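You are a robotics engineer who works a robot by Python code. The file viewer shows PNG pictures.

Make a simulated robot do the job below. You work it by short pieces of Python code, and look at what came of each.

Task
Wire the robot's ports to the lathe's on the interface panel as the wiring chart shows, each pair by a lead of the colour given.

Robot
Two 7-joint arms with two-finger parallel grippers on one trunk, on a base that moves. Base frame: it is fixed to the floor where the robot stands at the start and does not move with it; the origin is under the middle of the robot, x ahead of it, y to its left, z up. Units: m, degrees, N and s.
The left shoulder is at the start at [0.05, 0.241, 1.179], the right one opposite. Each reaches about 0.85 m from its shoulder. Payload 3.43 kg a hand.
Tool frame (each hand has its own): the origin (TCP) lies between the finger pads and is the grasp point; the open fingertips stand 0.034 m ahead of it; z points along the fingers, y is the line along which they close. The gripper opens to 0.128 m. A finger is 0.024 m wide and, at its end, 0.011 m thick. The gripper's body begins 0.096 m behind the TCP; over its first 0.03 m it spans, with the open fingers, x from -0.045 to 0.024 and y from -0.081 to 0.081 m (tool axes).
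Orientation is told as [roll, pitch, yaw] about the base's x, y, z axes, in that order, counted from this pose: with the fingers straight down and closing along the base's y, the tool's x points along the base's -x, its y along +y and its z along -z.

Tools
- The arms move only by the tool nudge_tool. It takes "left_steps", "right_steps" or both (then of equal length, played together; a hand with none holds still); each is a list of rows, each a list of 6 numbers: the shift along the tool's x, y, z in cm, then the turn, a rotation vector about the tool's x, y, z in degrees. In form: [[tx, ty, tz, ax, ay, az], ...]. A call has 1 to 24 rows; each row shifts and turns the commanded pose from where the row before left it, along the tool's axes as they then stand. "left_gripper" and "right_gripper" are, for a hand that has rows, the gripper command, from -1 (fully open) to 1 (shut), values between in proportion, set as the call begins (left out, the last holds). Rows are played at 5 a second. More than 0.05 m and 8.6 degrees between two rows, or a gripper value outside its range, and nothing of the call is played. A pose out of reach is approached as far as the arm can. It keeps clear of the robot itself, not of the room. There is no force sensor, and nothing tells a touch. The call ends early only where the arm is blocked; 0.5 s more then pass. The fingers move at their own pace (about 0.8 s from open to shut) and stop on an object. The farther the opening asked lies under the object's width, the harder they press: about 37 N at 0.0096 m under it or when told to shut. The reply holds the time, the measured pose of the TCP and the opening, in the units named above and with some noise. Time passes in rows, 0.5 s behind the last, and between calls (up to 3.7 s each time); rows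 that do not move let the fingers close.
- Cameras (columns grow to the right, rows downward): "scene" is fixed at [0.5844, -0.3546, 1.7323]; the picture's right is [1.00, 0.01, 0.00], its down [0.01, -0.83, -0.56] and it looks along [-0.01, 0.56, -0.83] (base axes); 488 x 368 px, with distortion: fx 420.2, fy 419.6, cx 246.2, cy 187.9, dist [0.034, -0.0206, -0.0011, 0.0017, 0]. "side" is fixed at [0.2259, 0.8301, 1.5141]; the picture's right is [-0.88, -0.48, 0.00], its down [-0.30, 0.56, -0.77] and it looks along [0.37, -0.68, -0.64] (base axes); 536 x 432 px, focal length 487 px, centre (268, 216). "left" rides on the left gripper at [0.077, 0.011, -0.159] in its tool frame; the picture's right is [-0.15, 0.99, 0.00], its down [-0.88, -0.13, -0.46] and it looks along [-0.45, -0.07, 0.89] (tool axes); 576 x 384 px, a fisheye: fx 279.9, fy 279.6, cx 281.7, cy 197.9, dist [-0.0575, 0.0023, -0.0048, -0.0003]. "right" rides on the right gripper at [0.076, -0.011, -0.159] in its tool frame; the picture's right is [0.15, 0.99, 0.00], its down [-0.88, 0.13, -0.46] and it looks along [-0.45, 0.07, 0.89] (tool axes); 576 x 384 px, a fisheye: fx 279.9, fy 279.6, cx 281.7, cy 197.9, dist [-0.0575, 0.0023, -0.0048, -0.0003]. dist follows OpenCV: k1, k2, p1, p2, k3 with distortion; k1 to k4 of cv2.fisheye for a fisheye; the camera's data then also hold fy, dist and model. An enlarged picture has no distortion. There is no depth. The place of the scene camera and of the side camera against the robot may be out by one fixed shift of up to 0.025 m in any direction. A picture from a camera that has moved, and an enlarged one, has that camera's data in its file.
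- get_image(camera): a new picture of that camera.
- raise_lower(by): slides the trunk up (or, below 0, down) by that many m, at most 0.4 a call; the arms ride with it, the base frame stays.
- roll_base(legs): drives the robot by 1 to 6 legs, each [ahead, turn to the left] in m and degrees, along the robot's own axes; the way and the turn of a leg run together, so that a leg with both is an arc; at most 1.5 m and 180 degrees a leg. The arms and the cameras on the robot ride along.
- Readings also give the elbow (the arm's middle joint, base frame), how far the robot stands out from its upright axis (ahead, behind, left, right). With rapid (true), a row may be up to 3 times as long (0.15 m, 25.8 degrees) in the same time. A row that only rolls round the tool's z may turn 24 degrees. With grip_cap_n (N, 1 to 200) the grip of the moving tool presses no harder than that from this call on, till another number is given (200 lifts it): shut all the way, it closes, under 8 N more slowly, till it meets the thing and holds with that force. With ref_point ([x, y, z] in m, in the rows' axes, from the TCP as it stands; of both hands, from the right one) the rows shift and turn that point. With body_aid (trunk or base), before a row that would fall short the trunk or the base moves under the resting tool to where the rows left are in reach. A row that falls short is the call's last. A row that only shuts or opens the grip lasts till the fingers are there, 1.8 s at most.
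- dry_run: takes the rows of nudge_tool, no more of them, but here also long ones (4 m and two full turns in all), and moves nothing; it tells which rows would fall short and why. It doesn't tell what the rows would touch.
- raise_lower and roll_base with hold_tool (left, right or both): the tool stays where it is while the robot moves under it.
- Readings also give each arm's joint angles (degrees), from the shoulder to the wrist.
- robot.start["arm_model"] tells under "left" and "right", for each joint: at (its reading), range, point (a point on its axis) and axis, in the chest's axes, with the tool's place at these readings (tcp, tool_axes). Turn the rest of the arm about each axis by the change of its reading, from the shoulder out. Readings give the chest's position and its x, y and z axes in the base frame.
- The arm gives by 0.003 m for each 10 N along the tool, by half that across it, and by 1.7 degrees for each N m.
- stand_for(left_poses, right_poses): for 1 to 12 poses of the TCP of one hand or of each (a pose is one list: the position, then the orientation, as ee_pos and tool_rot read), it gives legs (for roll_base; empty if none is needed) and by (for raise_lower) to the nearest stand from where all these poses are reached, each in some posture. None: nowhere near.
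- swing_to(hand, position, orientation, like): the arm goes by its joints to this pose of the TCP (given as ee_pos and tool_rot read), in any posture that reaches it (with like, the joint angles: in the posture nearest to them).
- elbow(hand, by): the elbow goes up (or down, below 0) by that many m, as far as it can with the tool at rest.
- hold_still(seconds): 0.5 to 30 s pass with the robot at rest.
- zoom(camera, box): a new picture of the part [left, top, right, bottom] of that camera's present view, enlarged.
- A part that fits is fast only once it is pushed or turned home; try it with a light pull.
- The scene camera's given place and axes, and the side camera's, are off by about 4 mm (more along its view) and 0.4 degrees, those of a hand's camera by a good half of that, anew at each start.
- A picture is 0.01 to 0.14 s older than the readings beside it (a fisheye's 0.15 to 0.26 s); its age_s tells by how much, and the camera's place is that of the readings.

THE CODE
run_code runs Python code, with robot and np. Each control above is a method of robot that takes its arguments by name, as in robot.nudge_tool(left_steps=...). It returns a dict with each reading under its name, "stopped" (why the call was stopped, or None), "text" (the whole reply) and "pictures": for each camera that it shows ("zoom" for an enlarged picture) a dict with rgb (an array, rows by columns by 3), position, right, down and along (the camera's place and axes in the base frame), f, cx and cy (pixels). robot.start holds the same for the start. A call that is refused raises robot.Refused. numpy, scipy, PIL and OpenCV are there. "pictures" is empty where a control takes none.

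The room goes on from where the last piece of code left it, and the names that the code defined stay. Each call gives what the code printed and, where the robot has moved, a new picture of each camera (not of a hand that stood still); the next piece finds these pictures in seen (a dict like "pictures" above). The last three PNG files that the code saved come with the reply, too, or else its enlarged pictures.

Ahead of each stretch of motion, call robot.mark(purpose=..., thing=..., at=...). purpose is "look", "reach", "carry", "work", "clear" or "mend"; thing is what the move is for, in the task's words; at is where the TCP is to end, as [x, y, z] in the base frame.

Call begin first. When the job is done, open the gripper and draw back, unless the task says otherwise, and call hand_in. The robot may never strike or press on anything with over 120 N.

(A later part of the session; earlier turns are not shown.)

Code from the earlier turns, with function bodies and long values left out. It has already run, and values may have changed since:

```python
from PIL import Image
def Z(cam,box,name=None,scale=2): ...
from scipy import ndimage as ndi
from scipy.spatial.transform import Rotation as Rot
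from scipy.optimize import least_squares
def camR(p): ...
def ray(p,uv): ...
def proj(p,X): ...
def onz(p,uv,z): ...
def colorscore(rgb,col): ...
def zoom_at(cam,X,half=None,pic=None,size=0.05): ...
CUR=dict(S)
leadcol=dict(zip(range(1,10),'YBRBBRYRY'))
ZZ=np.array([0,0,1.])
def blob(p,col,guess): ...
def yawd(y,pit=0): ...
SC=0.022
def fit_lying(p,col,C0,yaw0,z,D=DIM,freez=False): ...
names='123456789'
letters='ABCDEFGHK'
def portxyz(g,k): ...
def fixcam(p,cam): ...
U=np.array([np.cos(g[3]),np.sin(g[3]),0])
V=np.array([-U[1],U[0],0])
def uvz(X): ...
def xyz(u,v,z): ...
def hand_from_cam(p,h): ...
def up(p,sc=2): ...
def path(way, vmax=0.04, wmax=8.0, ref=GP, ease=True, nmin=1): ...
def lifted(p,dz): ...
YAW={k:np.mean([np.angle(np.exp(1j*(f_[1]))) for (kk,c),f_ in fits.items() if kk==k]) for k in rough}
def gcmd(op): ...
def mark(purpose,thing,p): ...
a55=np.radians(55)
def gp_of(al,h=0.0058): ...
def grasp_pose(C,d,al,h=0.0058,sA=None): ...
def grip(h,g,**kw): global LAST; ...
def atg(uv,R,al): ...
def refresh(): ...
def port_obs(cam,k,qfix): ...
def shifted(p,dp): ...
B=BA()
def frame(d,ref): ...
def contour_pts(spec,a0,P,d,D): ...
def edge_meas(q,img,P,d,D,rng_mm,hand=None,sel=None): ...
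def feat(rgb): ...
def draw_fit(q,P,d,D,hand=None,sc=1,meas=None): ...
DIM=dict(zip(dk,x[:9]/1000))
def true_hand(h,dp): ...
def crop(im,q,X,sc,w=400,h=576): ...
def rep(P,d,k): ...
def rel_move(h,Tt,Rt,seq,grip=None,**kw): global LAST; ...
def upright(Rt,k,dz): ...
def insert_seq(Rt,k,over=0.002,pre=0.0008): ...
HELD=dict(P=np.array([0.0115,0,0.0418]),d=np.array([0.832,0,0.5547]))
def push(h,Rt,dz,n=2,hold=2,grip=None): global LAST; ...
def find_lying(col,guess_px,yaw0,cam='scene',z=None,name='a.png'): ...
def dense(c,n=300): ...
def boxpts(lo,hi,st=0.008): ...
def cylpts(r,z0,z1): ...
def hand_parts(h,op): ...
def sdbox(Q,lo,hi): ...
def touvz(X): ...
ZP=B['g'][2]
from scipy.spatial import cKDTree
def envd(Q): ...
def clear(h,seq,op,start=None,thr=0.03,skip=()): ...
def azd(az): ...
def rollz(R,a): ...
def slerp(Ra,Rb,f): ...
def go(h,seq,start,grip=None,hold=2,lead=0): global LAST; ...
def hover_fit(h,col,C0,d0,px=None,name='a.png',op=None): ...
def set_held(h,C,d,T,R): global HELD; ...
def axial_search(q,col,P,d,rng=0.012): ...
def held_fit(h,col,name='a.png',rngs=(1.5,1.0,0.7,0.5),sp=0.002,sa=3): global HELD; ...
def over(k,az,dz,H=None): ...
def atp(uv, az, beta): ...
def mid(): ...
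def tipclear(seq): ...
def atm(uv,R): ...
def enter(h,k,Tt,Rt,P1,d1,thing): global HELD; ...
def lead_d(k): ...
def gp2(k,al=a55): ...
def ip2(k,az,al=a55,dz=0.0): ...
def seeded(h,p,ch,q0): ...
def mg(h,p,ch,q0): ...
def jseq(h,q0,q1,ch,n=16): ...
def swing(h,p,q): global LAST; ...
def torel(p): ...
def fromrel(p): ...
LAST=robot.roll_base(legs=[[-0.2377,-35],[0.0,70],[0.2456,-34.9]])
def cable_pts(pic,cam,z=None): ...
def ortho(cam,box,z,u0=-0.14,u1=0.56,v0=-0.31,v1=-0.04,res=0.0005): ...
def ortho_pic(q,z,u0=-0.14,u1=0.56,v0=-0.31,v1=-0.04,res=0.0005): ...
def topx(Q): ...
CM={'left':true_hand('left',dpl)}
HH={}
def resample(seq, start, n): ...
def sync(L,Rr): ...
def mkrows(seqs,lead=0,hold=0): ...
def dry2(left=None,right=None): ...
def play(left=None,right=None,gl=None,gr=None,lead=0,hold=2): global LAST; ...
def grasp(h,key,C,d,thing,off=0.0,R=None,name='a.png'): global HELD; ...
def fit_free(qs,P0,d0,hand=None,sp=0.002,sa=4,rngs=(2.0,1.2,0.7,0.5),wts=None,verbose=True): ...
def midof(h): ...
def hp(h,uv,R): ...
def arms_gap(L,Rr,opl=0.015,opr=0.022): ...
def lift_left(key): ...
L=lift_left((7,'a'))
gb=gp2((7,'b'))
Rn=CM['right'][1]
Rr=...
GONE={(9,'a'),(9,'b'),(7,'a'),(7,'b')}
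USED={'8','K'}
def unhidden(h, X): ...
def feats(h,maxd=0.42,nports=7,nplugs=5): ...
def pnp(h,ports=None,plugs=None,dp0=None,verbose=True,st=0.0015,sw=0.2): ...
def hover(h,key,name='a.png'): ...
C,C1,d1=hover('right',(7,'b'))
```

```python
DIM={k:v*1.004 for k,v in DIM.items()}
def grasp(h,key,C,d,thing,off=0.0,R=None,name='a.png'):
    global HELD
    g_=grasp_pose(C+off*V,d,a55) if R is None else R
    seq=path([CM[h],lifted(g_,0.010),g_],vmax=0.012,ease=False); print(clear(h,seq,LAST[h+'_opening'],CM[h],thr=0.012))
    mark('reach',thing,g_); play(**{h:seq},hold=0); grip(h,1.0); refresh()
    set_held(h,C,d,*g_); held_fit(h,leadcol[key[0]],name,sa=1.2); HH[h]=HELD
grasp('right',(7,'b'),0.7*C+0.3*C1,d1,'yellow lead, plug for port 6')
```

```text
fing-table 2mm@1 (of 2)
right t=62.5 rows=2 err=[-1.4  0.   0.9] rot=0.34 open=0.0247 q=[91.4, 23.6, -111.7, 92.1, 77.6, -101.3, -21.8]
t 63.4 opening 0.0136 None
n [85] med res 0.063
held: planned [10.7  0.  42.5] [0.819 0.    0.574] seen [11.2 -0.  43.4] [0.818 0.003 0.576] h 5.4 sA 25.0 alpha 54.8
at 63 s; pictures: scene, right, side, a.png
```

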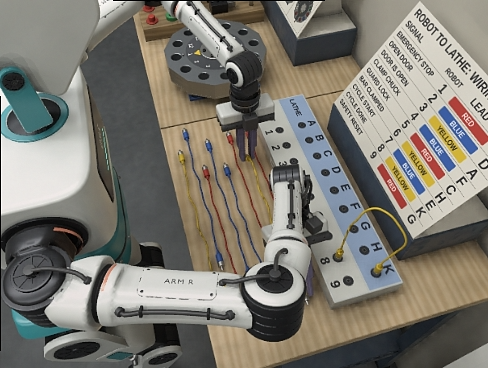

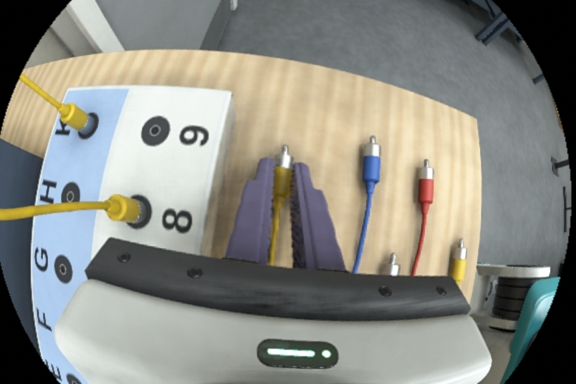

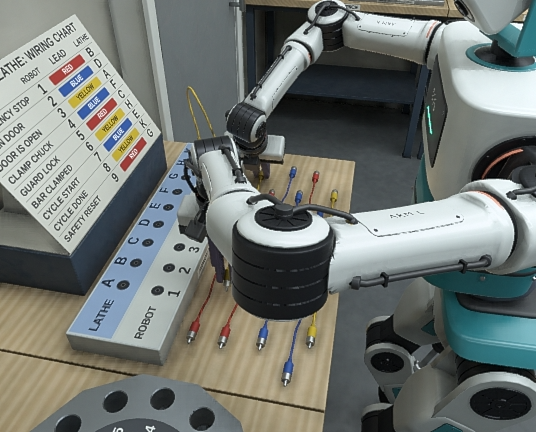

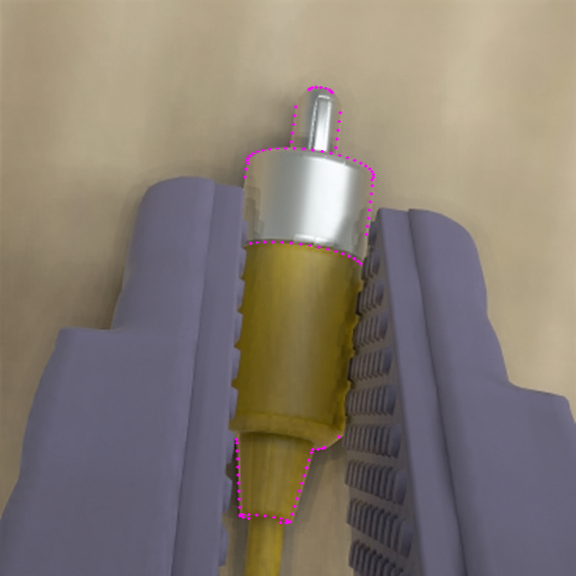

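```python
def overh(h,k,az,dz): return over(k,az,dz,HH[h])
def need_len(L,Rr):
    n=max(len(L),len(Rr)); L=L+[L[-1]]*(n-len(L)); Rr=Rr+[Rr[-1]]*(n-len(Rr)); out=[]
    for a,b in zip(L,Rr):
        da,db=-a[1]@HH['left']['d'],-b[1]@HH['right']['d']; A=a[0]+a[1]@HH['left']['P']+DIM['lt']*da; Bq=b[0]+b[1]@HH['right']['P']+DIM['lt']*db
        c=Bq-A; l=np.linalg.norm(c); c/=l; ta,tb=np.arccos(da@c),np.arccos(-db@c); out.append(int(1000*(l+0.03*(ta-np.sin(ta)+tb-np.sin(tb)))))
    return out
def tipc(h,seq):
    Q=touvz(np.array([s[0]+s[1]@(HH[h]['P']+DIM['pin']*HH[h]['d']) for s in seq])); e=envd(Q)
    return {k:(np.round(v*1000).astype(int).tolist() if k=='panel' else int(v.min()*1000)) for k,v in e.items() if v.min()<0.03}
def muv(h,p=None): p=p or CM[h]; return uvz(p[0]+p[1]@midof(h))
def check(L,Rr,opl=0.0147,opr=0.0147,held=True):
    print('rows',len(L or []),len(Rr or []),dry2(L,Rr))
    if L: print(' L',clear('left',L,opl,CM['left']),tipc('left',L) if held in(True,'left') else '')
    if Rr: print(' R',clear('right',Rr,opr,CM['right']),tipc('right',Rr) if held in(True,'right') else '')
    if L and Rr:
        print(' gap',arms_gap(L,Rr,opl,opr))
        if held is True: print(' cable needed',need_len(L,Rr))
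def carry_left(k,az,zc=0.94):
    tgt=overh('left',k,az,0.0145); u0,v0,z0=muv('left'); u1,v1,z1=muv('left',tgt); R0_=CM['left'][1]
    way=[CM['left'],hp('left',(u0+0.25*(u1-u0),v0+0.4*(v1-v0),zc-0.005),slerp(R0_,tgt[1],.5)),hp('left',(u0+0.62*(u1-u0),v1-0.012,zc),slerp(R0_,tgt[1],.95)),hp('left',(u1-0.012,v1,z1+0.012),tgt[1]),tgt]
    return path(way,ref=midof('left'))
def carry_right(uv,az):
    Rw=overh('right','5',az,0)[1]; u0,v0,z0=muv('right'); R0_=CM['right'][1]; u1,v1,z1=uv
    way=[CM['right'],hp('right',(u0-0.003,v0,z0+0.022),slerp(R0_,Rw,.08)),hp('right',(u0+0.45*(u1-u0),v0+0.4*(v1-v0),z1-0.012),slerp(R0_,Rw,.55)),hp('right',uv,Rw)]
    return path(way,ref=midof('right'))
L=carry_left('H',-80); Rr=carry_right((0.335,-0.105,0.94),15); L,Rr=sync(L,Rr); check(L,Rr)
```

```text
rows 16 16 right hand would fall short: row 14, 15 (row 14: joint 4 at its end (1 is at the shoulder); short by 0.005 m and 4.0 degrees; the last pose is in reach with the trunk moved by -0.25 m; with body_aid the robot looks for a place from which the rows are in reach)
 L fing-panel 19mm@15 (of 16) {'table': 28, 'panel': [54, 42, 28, 21, 22, 23, 24, 24, 25, 25, 25, 24, 21, 18, 13, 5]}
 R fing-table 6mm@0, fing-panel 19mm@0 (of 16) {'table': 17}
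 gap [147, 171, 193, 211, 217, 212, 206, 189, 174, 160, 148, 138, 131, 121, 106, 98]
 cable needed [331, 316, 299, 281, 260, 241, 226, 215, 207, 200, 194, 192, 194, 201, 209, 214]
at 63 s; pictures: scene, side
```

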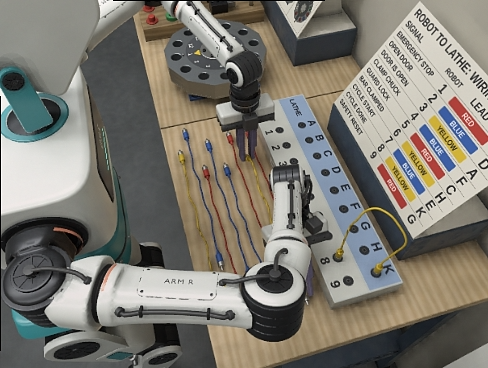

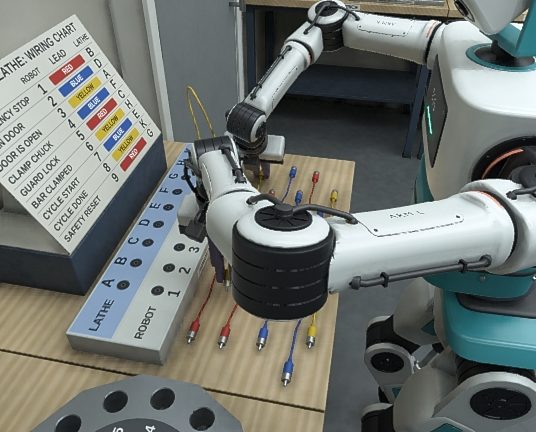

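```python
L=carry_left('H',-80); Rr=carry_right((0.335,-0.078,0.945),32); L,Rr=sync(L,Rr); check(L,Rr)
def meas(h,k,cams=('scene','side'),name='a.png',sp=0.001,sa=1.2,rngs=(1.5,1.0,0.7,0.5),use=None):
    dp=pnp(h); Tt,Rt=true_hand(h,dp); hand=(Tt,Rt,0.0147); H=HH[h]
    P,d=Tt+Rt@H['P'],Rt@H['d']; Xc=P-0.016*d; print(' rigid',rep(P,d,k))
    qs=[shifted(fixcam(zoom_at(h,Xc,half=42),h),dp)]+[fixcam(zoom_at(c,Xc,size=0.03),c) for c in cams]
    P0_,d0_=fit_free(qs[:1],P,d,hand,sp,sa,rngs,verbose=False); print(' hand ',rep(P0_,d0_,k))
    col=PCOL[k]; ok=[0]
    for i,q in enumerate(qs[1:],1):   # a fixed camera counts only if it sees the plug's boot
        uv=proj(q,P0_-np.array([0.033,0.036,0.039])[:,None]*d0_); 
        if ndi.map_coordinates(colorscore(q['rgb'],col),[uv[:,1],uv[:,0]],order=1,mode='nearest').min()>0.5: ok.append(i)
    P1,d1=P0_,d0_
    if len(ok)>1: P1,d1=fit_free([qs[i] for i in ok],P0_,d0_,hand,sp,sa,(1.0,0.7,0.5),verbose=False); print(' all  ',rep(P1,d1,k),[cams[i-1] for i in ok[1:]])
    Image.fromarray(np.hstack([draw_fit(qs[0],P1,d1,DIM,hand)]+[crop(draw_fit(q,P1,d1,DIM,hand,2),q,Xc,2) for q in qs[1:]])).save(name)
    return Tt,Rt,P1,d1
PAIRS=[('1','B','R'),('2','D','B'),('3','A','Y'),('4','F','B'),('5','C','R'),('6','H','Y'),('7','E','B'),('8','K','Y'),('9','G','R')]
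PCOL={k:c for a_,b_,c in PAIRS for k in(a_,b_)}
if dry2(L,Rr)=='every row is in reach':
    mark('carry','yellow lead, plugs for ports H and 6',L[-1]); play(L,Rr)
    M=meas('left','H')
```

```text
rows 15 15 every row is in reach
 L fing-panel 19mm@14 (of 15) {'table': 29, 'panel': [54, 40, 26, 20, 23, 24, 24, 25, 25, 25, 24, 22, 18, 13, 5]}
 R fing-table 6mm@0, fing-panel 19mm@0 (of 15) {'table': 17}
 gap [149, 177, 204, 222, 220, 218, 195, 175, 155, 137, 119, 110, 99, 89, 79]
 cable needed [330, 314, 295, 274, 252, 232, 216, 203, 193, 184, 175, 173, 178, 185, 190]
left t=66.9 rows=17 err=[-0.5 -1.3  2.4] rot=0.06 open=0.0133 q=[75.5, -5.3, -82.7, 35.9, 120.7, -45.7, -61.1]
right t=66.9 rows=17 err=[-2.2 -1.5  1.6] rot=0.26 open=0.0136 q=[69.9, 71.1, -89.8, 137.3, 27.0, -42.5, 58.4]
left dt [ 1.4  1.2 -1.8] dw [0.1  0.04 0.1 ] sd [0.09 0.19 0.14] F:0.05 6:0.07 G:0.02 7:0.07 H:0.06 6b:0.34 5b:0.35 3b:0.17
 rigid tip-port uvz mm [0.94 0.   5.65] tilt(u,v) deg [-0.   0.1] sleeve gap 15.10
 hand  tip-port uvz mm [ 1.12 -0.34  5.73] tilt(u,v) deg [0. 0.] sleeve gap 15.18
 all   tip-port uvz mm [ 1.31 -0.37  5.59] tilt(u,v) deg [-0.5 -0.2] sleeve gap 15.04 ['scene']
at 67 s; pictures: scene, right, left, side, a.png
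```

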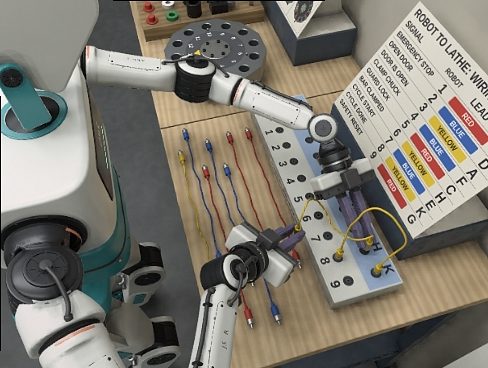

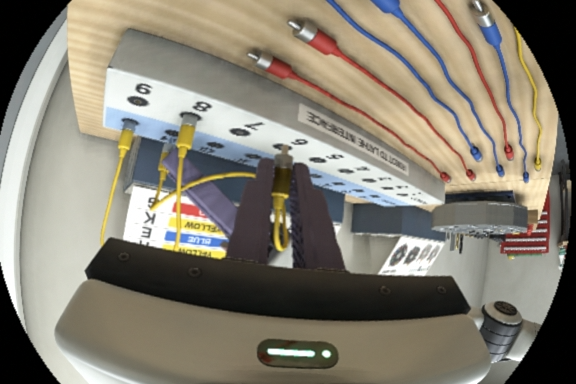

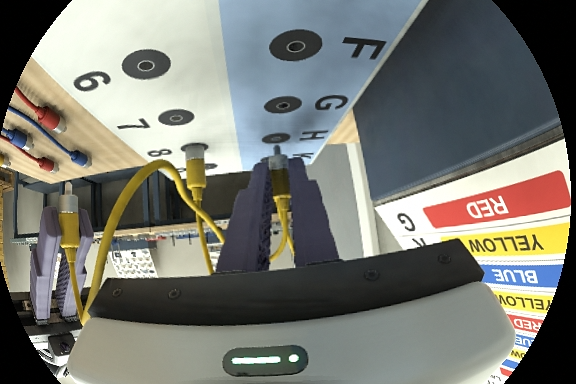

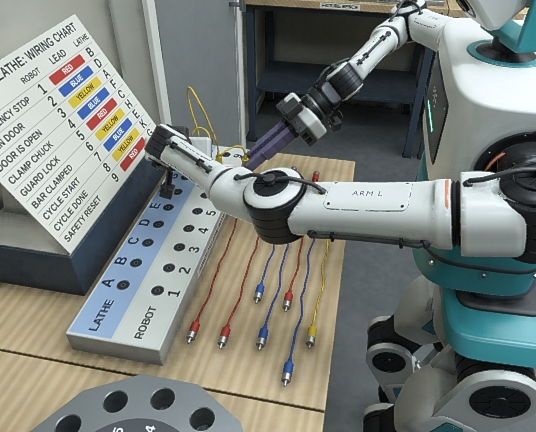

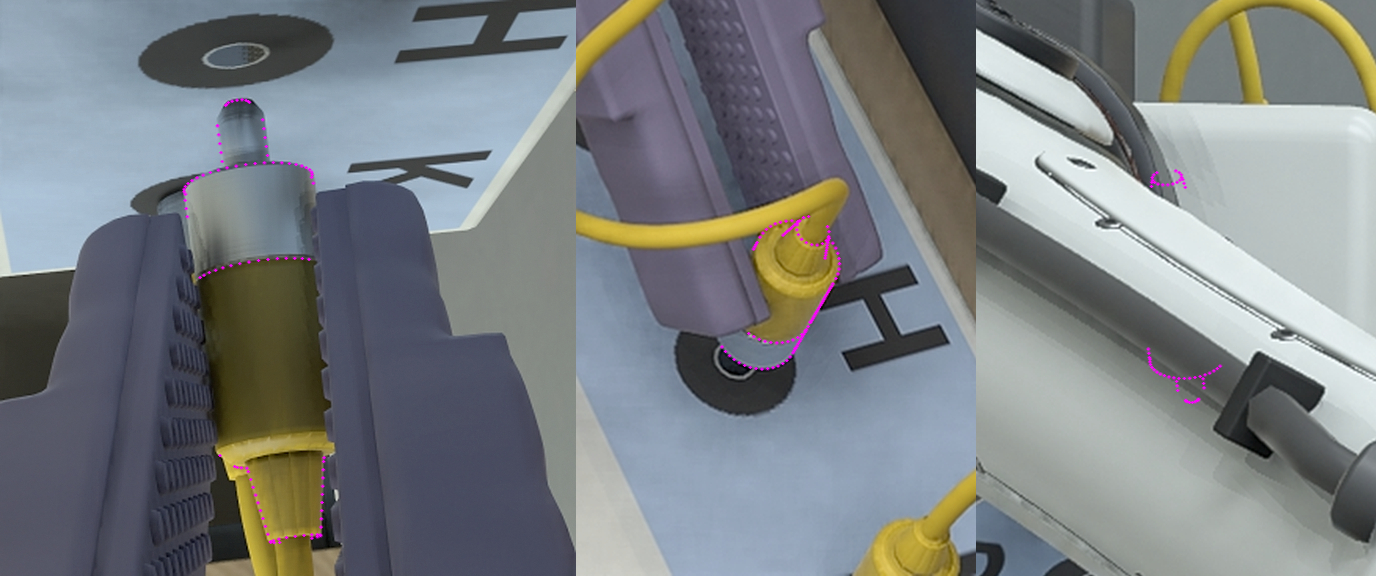

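```python
p=Z('scene',[280,170,420,290],'a.png',2); p=Z('right',[100,100,330,260],'b.png',2); p=Z('left',[40,120,300,330],'c.png',2)
```

```text
at 67 s; pictures: a.png, b.png, c.png
```

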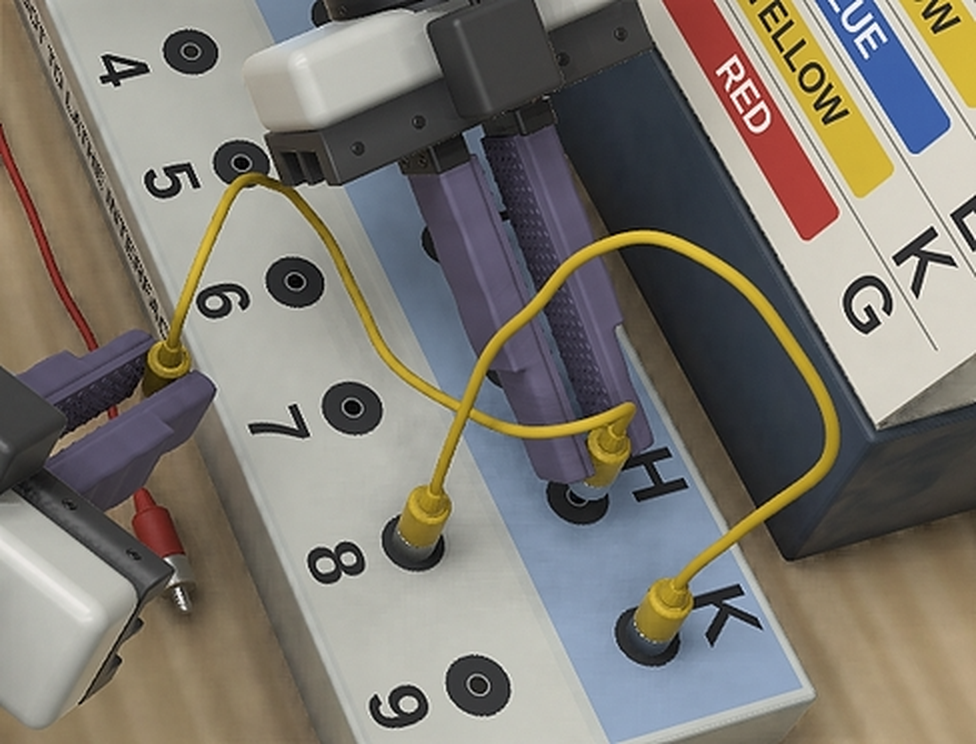

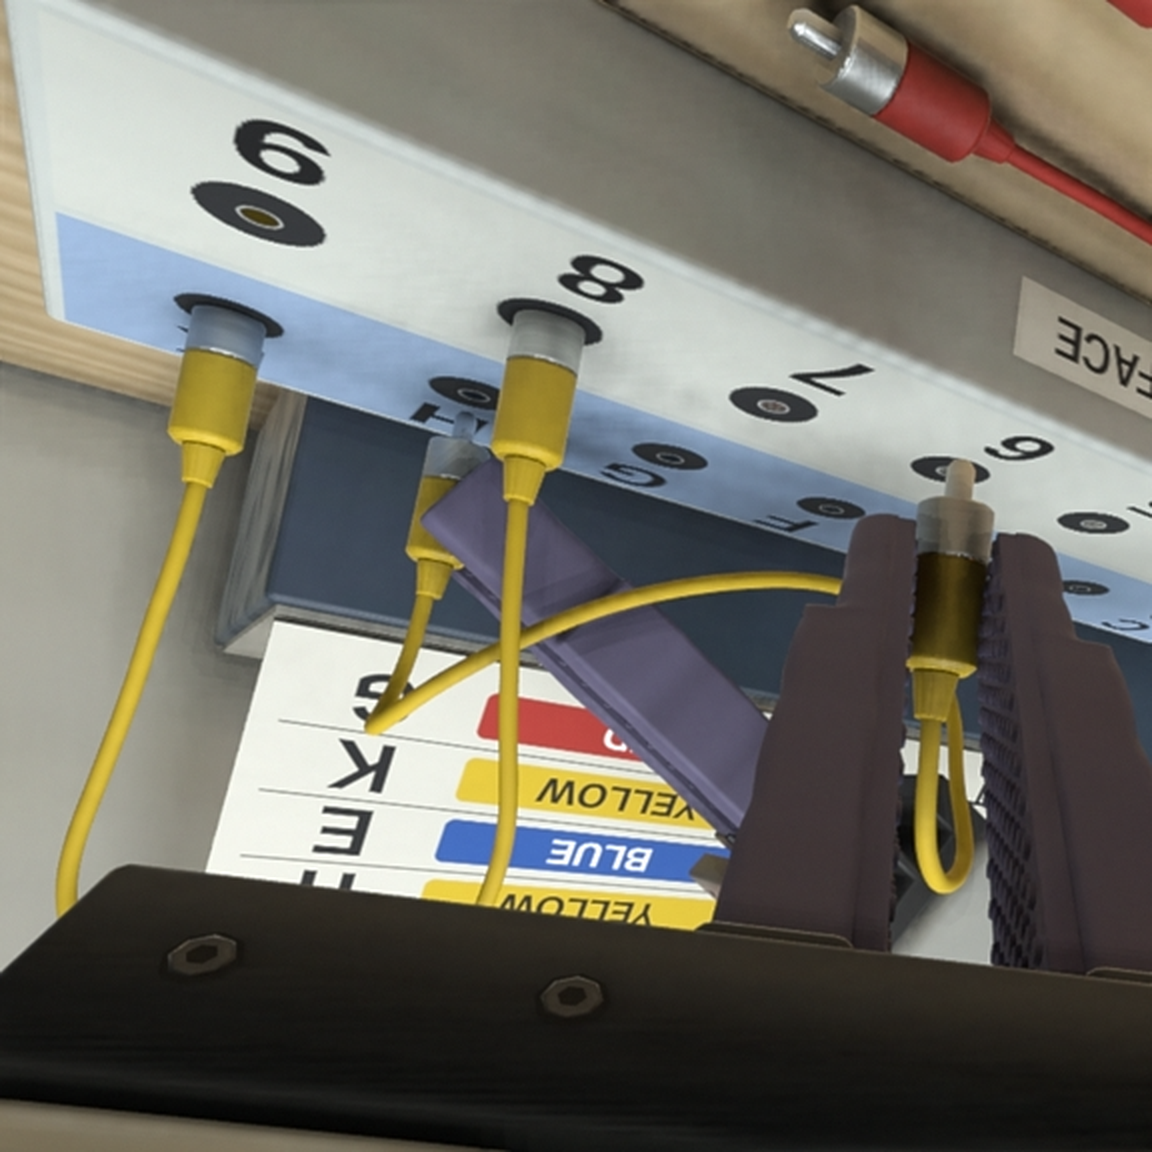

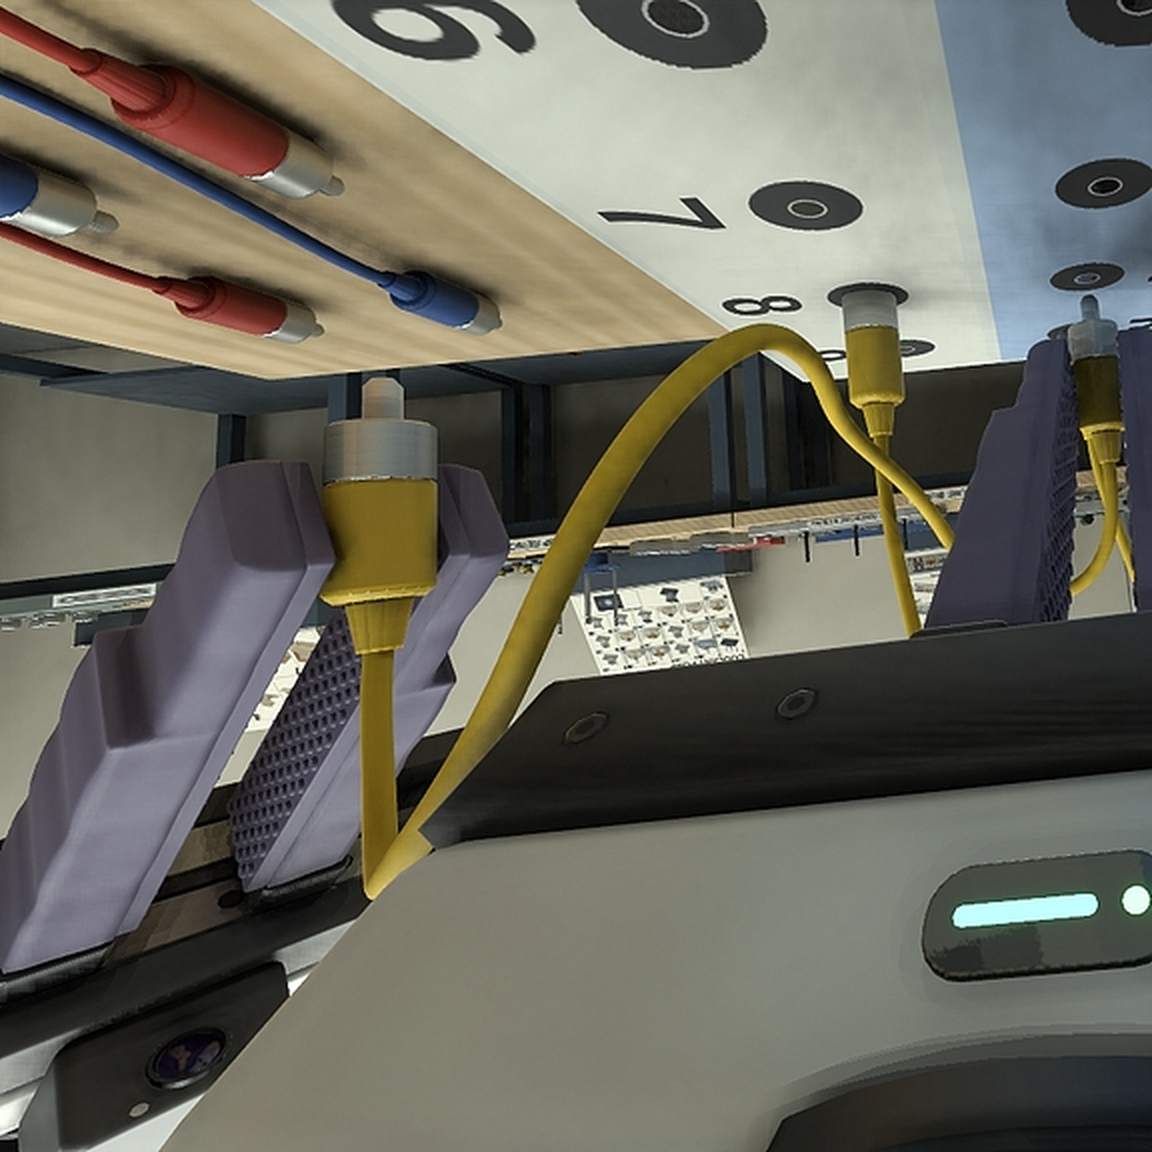

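```python
def uprighth(h,Rt,k,dz):
    H=HH[h]; d=Rt@H['d']; R=Rot.from_rotvec(np.cross(d,-ZZ)).as_matrix()@Rt
    return portxyz(B['g'],k)+dz*ZZ-R@H['P'],R
def down(h,dz,n):
    T,R=CM[h]; return [(T-dz*ZZ*(i+1)/n,R) for i in range(n)]
def insert(h,k,M,thing,cams=('scene','side'),depth=0.0085):
    Tt,Rt,P1,d1=M; HH[h]=dict(P=Rt.T@(P1-Tt),d=Rt.T@d1); CM[h]=(Tt,Rt)
    s=[uprighth(h,Rt,k,dz) for dz in(DIM['pin']+0.0022,DIM['pin']+0.0005,DIM['pin']-0.002,0.0035)]
    mark('work',thing,uprighth(h,Rt,k,0.0005)); play(**{h:s},hold=1); USED.add(k)
    M=meas(h,k,cams,name='b.png'); e=M[2]+DIM['pin']*M[3]-portxyz(B['g'],k)
    if M[2][2]-ZP>0.0083 or np.hypot(e[0],e[1])>0.0013: print('NOT ENTERED'); return M,False
    play(**{h:down(h,0.0035+depth,4)},hold=3); M=meas(h,k,cams)
    return M,M[2][2]-ZP<0.00085
M,ok=insert('left','H',M,'yellow lead, plug into port H'); print(ok)
```

```text
left t=68.4 rows=5 err=[-0.8 -0.9  4.3] rot=0.39 open=0.0133 q=[74.0, -5.4, -81.5, 34.8, 120.9, -45.5, -63.6]
left dt [ 0.9  0.8 -1.4] dw [ 0.21 -0.06  0.09] sd [0.11 0.24 0.18] F:0.04 6:0.04 G:0.04 7:0.01 6b:0.27
 rigid tip-port uvz mm [ 0.39  0.   -2.83] tilt(u,v) deg [0.4 0.1] sleeve gap 6.62
 hand  tip-port uvz mm [ 0.41  0.1  -2.88] tilt(u,v) deg [0.3 0.2] sleeve gap 6.57
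 all   tip-port uvz mm [ 0.07  0.07 -2.86] tilt(u,v) deg [0.1 0.3] sleeve gap 6.59 ['scene']
left t=69.9 rows=7 err=[-1.9 -0.6 10.5] rot=0.85 open=0.0133 q=[73.0, -6.2, -80.5, 33.0, 121.1, -45.7, -65.6]
left dt [ 1.5  0.7 -2. ] dw [0.16 0.04 0.13] sd [0.1  0.25 0.18] F:0.05 6:0.05 G:0.05 7:0.03 6b:0.23
 rigid tip-port uvz mm [ 0.19  0.13 -8.99] tilt(u,v) deg [0.8 0.1] sleeve gap 0.47
 hand  tip-port uvz mm [ 0.85  0.27 -9.01] tilt(u,v) deg [1.2 0.2] sleeve gap 0.44
 all   tip-port uvz mm [ 0.12  0.25 -8.91] tilt(u,v) deg [0.8 0.3] sleeve gap 0.54 ['scene']
True
at 70 s; pictures: scene, left, side, b.png, a.png
```

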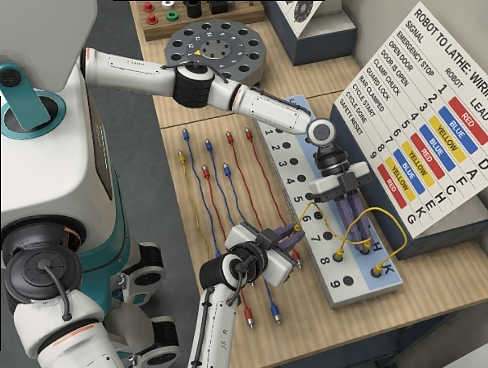

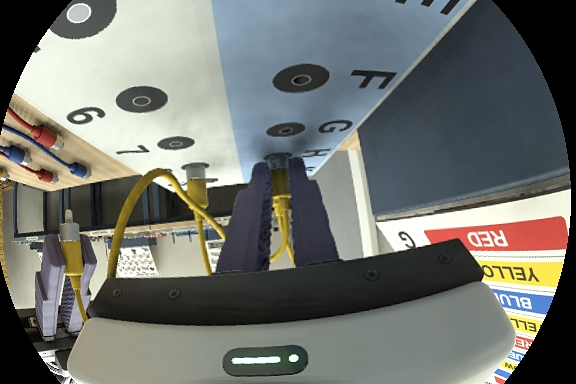

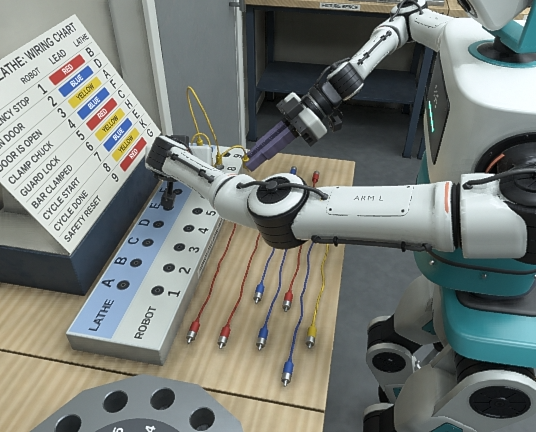

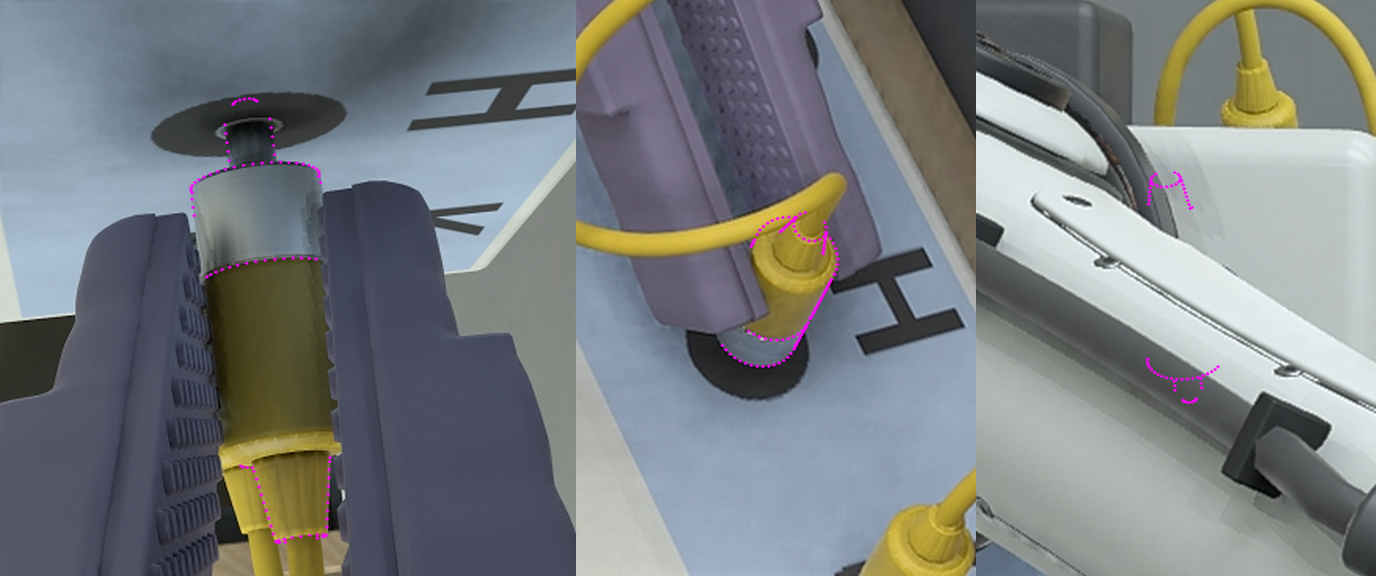

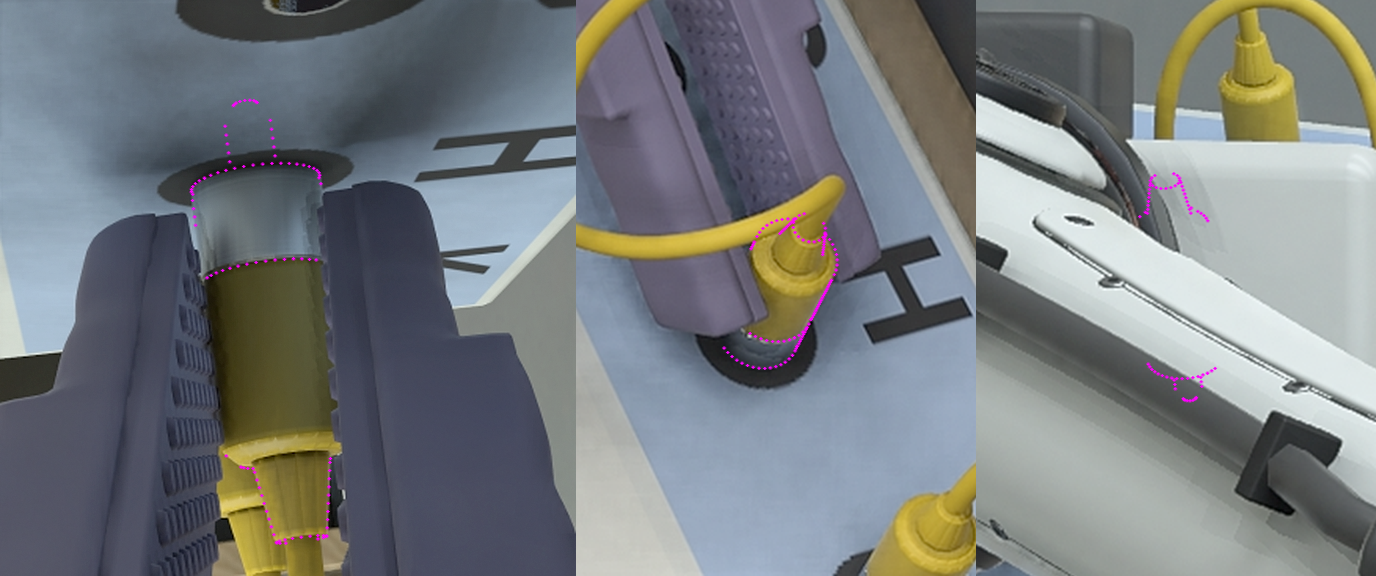

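```python
def relieve(h,k,depth=0.0085,cams=('scene','side')):
    play(**{h:down(h,-(depth+0.0005+0.001),2)},hold=2); M=meas(h,k,cams,name='b.png')
    ok=M[2][2]-ZP<0.00085; print('holds' if ok else 'PULLED OUT')
    T,R=M[0],M[1]; CM[h]=(T+0.001*ZZ,R); return ok
# finger thickness from the left camera
T,R=hand_from_cam(CUR['left'],'left'); q=fixcam(zoom_at('left',T+R@np.array([0.005,0,0.01]),half=60),'left'); fq=(q,T,R); Image.fromarray(up(q)).save('c.png')
ok=relieve('left','H')
```

```text
left t=70.8 rows=4 err=[-0.9 -2.2  1.1] rot=0.25 open=0.0133 q=[73.5, -5.9, -81.1, 34.0, 120.1, -45.8, -63.7]
left dt [ 1.   2.4 -2. ] dw [0.12 0.03 0.16] sd [0.1  0.25 0.18] F:0.06 6:0.07 G:0.07 7:0.05 6b:0.25
 rigid tip-port uvz mm [ 0.07  0.07 -8.92] tilt(u,v) deg [-0.  -0.1] sleeve gap 0.53
 hand  tip-port uvz mm [ 0.76  0.23 -8.98] tilt(u,v) deg [0.4 0.1] sleeve gap 0.47
 all   tip-port uvz mm [-0.03  0.25 -8.93] tilt(u,v) deg [-0.4  0.3] sleeve gap 0.52 ['scene']
holds
at 71 s; pictures: scene, side, c.png, b.png
```

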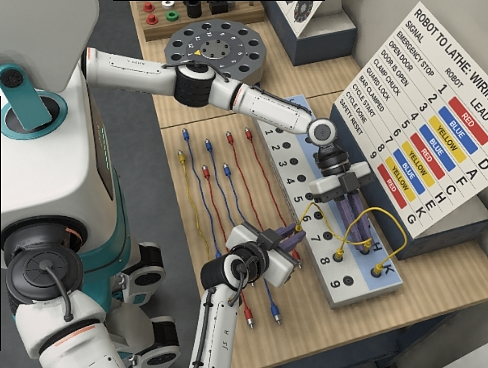

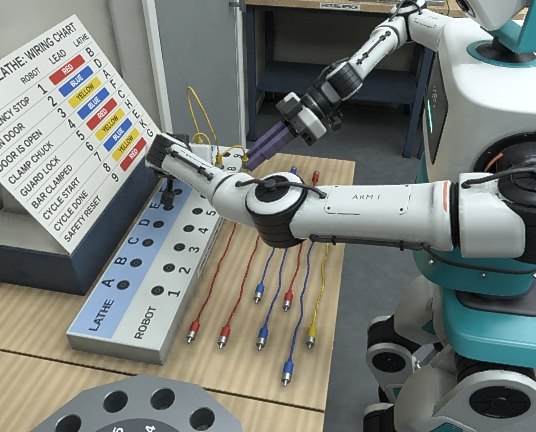

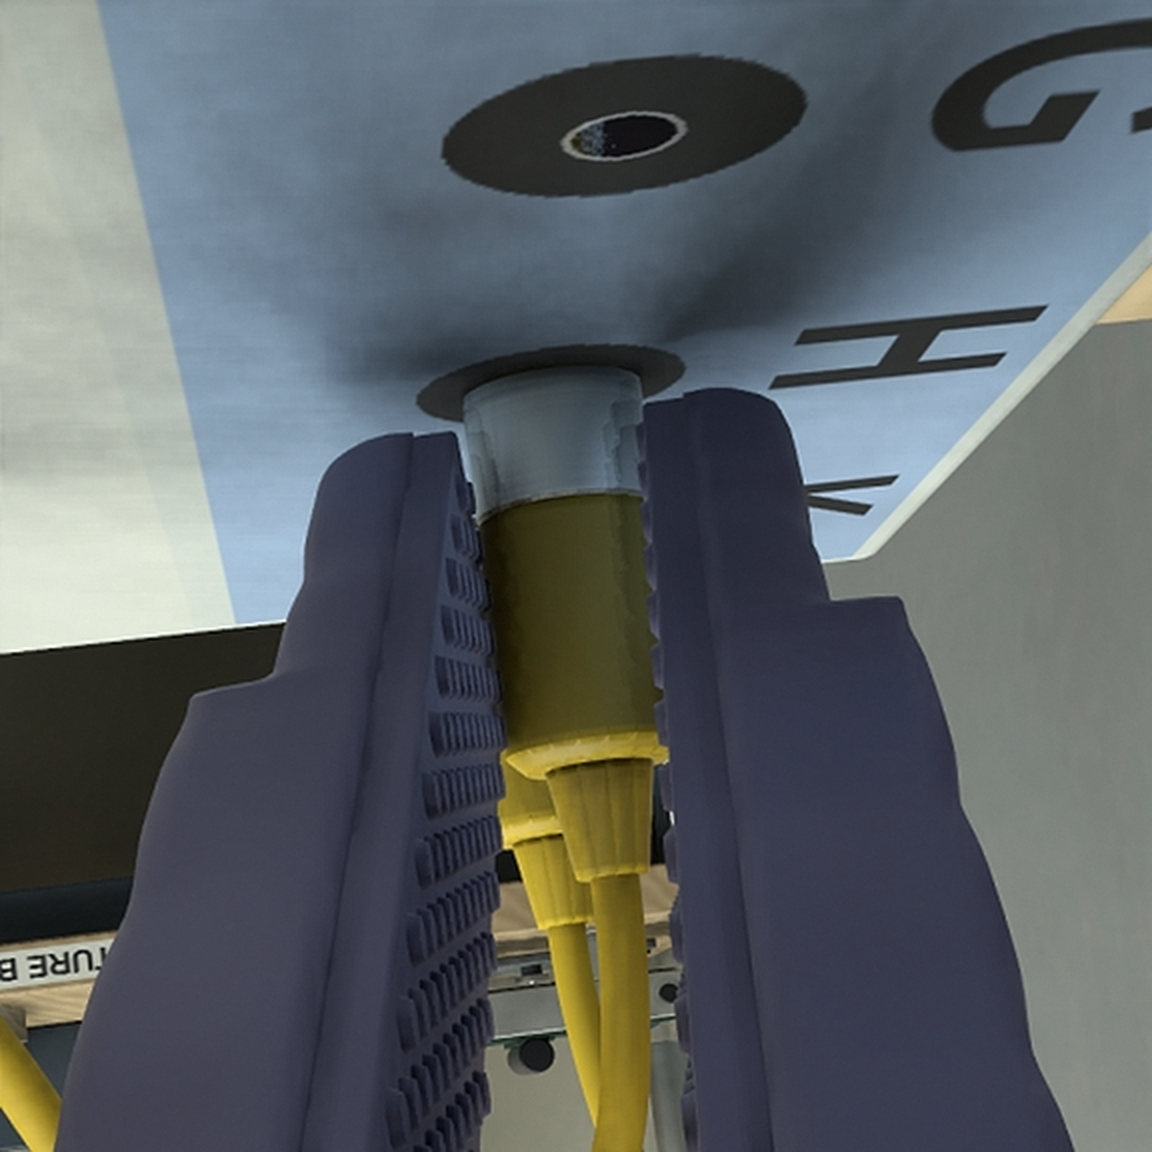

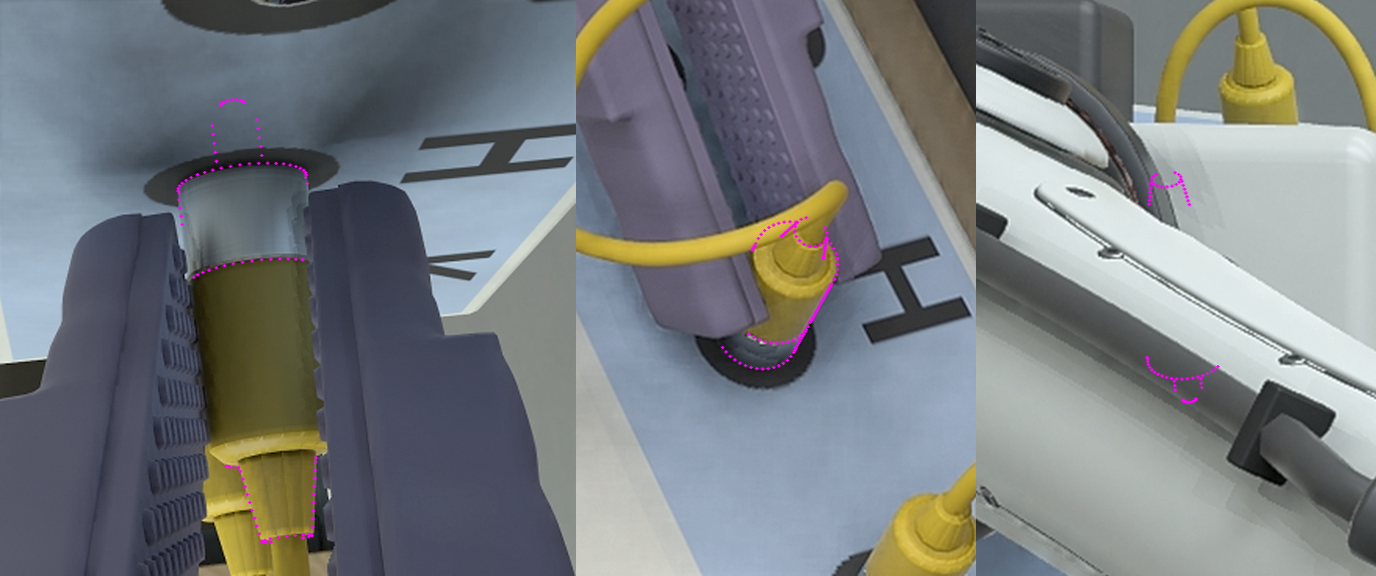

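```python
q,T,R=fq
for uv in[(902,598),(192,694),(830,600),(275,674),(958,790),(1028,1040),(130,880),(790,440),(312,500)]:
    o,d=ray(q,np.array(uv)/2-0.25); o=R.T@(o-T); d=R.T@d; print(uv,((o+d*(0.0105-o[0])/d[0])*1000).round(1))
def rolled_grasp(C,d,phi,h=0.0048,off=0.0):
    T,R=grasp_pose(C,d,a55,h=h); ax=d*np.sign(np.cross(d,ZZ)@-V); Q=Rot.from_rotvec(ax*np.radians(phi)).as_matrix()
    return C+Q@(T-C)+off*V,Q@R
g8=rolled_grasp(B['P'][8,'a'],lead_d((8,'a')),6,off=-0.0015); print('lean to V',(-g8[1][:,2]@V).round(3),clear('left',[g8],0.0205))
def withdraw_left(target,az=-80):
    T,R=CM['left']; l=azd(az); w1=(T+0.028*l+0.016*ZZ,R); u0,v0,z0=uvz(w1[0]+R@gp_of(a55)); u1,v1,z1=uvz(target[0]+target[1]@gp_of(a55))
    s1=path([CM['left'],w1],vmax=0.02,ease=False)
    way=[w1,atg((u0+0.35*(u1-u0),v0+0.1*(v1-v0),0.955),slerp(R,target[1],.15),a55),atg((u0+0.85*(u1-u0),v0+0.85*(v1-v0),0.935),slerp(R,target[1],.8),a55),(target[0]+0.02*ZZ,target[1]),target]
    return s1+path(way,ref=gp_of(a55))
hv=(g8[0]+0.022*ZZ-0.002*V,g8[1]); L=withdraw_left(hv); check(L,[CM['right']],opl=0.024,held=False)
```

```text
(902, 598) [10.5 23.2 -9.8]
(192, 694) [ 10.5 -23.4  -9.3]
(830, 600) [10.5 18.7 -8.5]
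(275, 674) [ 10.5 -18.   -7.9]
(958, 790) [ 10.5  23.2 -36.2]
(1028, 1040) [ 10.5  23.1 -61.1]
(130, 880) [ 10.5 -23.7 -33.7]
(790, 440) [10.5 18.4 21.8]
(312, 500) [ 10.5 -18.4  23.7]
lean to V -0.089 fing-table 0mm@0, fing-panel 3mm@0 (of 1)
rows 18 1 every row is in reach
 L fing-table 22mm@17, fing-panel 6mm@17, cam-panel 29mm@0 (of 18) 
 R  (of 1) 
 gap [84, 88, 92, 103, 116, 132, 150, 169, 188, 206, 225, 241, 239, 240, 239, 215, 194, 189]
at 71 s; pictures: scene, side
```

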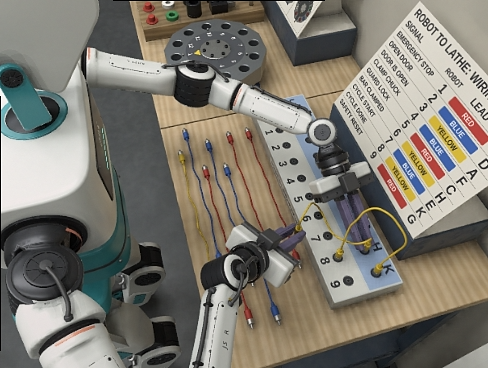

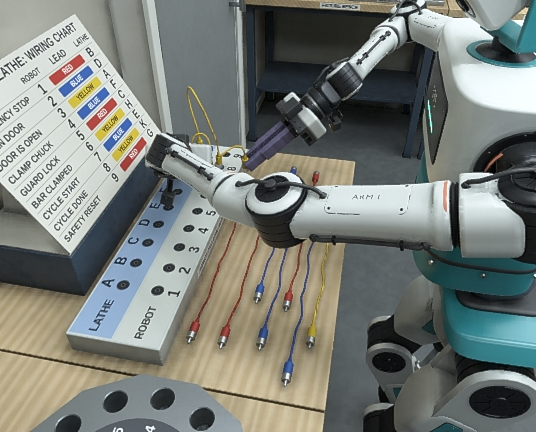

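```python
mark('clear','yellow lead, plug in port H',hv)
play(left=L,gl=gcmd(0.0215),lead=1)
p=Z('scene',[280,170,420,290],'a.png',2); p=Z('right',[100,100,330,260],'b.png',1)
```

```text
left t=75.6 rows=21 err=[-0.9 -0.4 -0.1] rot=0.31 open=0.0215 q=[104.9, 16.0, -126.8, 93.5, 87.4, -89.0, -15.3]
at 76 s; pictures: scene, left, side, a.png, b.png
```

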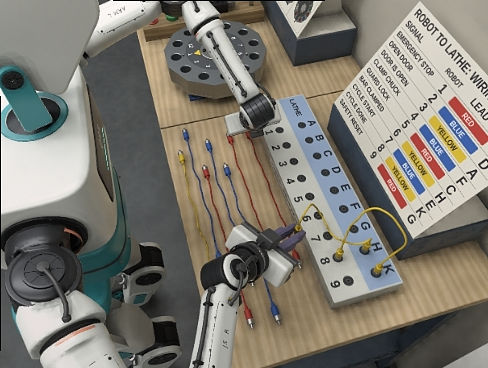

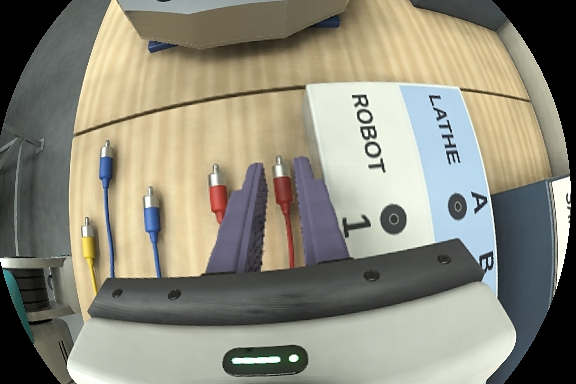

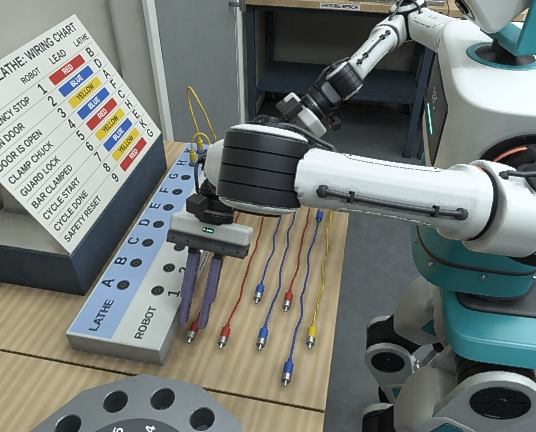

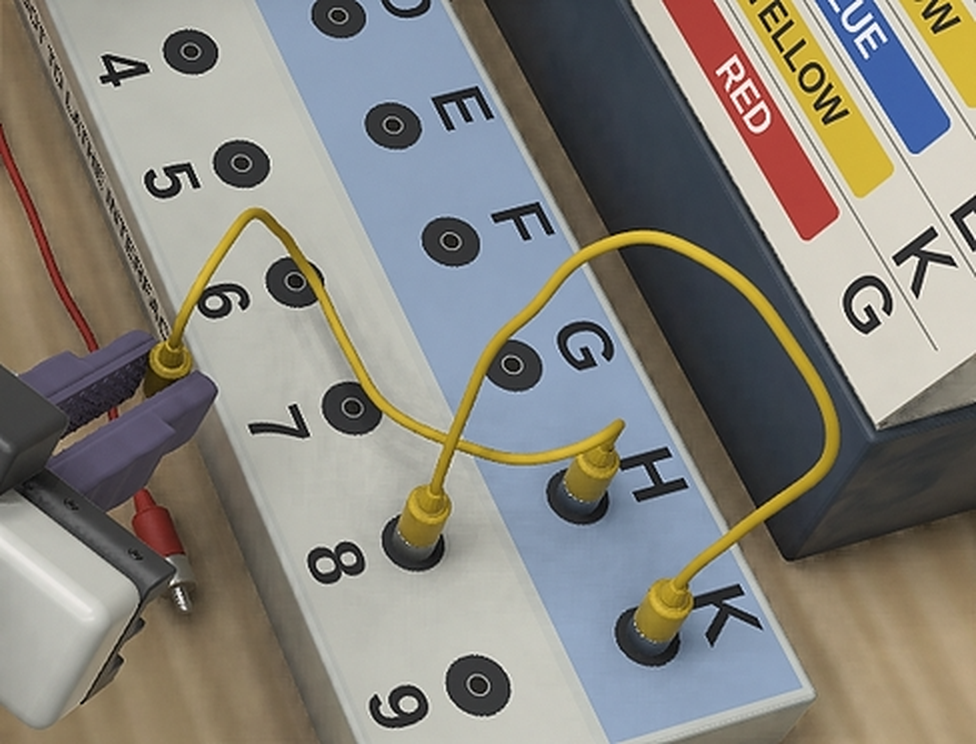

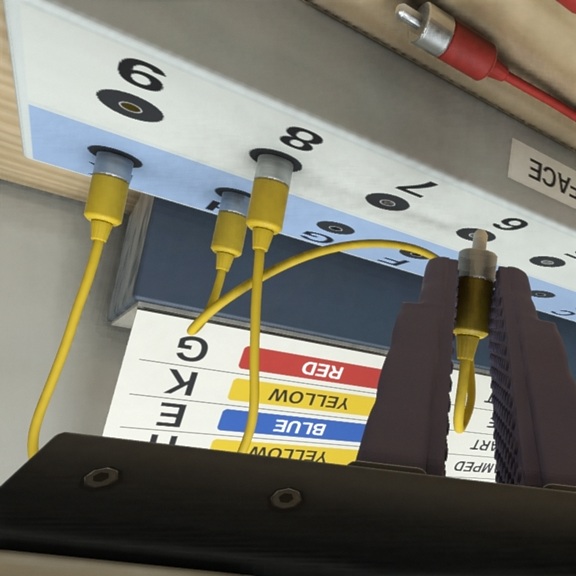

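```python
Rw=overh('right','6',22,0)[1]
Rr=path([CM['right'],hp('right',(0.315,-0.065,1.03),slerp(CM['right'][1],Rw,.5)),hp('right',(0.295,-0.035,1.125),Rw)],ref=midof('right'))
check([CM['left']],Rr,opl=0.0215,held='right')
mark('carry','yellow lead, plug for port 6',overh('right','6',22,0)); play(right=Rr)
p=Z('scene',[270,130,440,290],'a.png',2); p=Z('side',[150,20,330,190],'b.png',2)
```

```text
rows 1 6 every row is in reach
 L fing-table 22mm@0, fing-panel 7mm@0 (of 1) 
 R  (of 6) {}
 gap [173, 150, 132, 119, 117, 118]
right t=77.5 rows=8 err=[-1.8  2.  -0.4] rot=0.52 open=0.0136 q=[97.0, 52.4, -77.3, 130.8, 58.3, -71.7, 61.9]
at 78 s; pictures: scene, right, side, a.png, b.png
```

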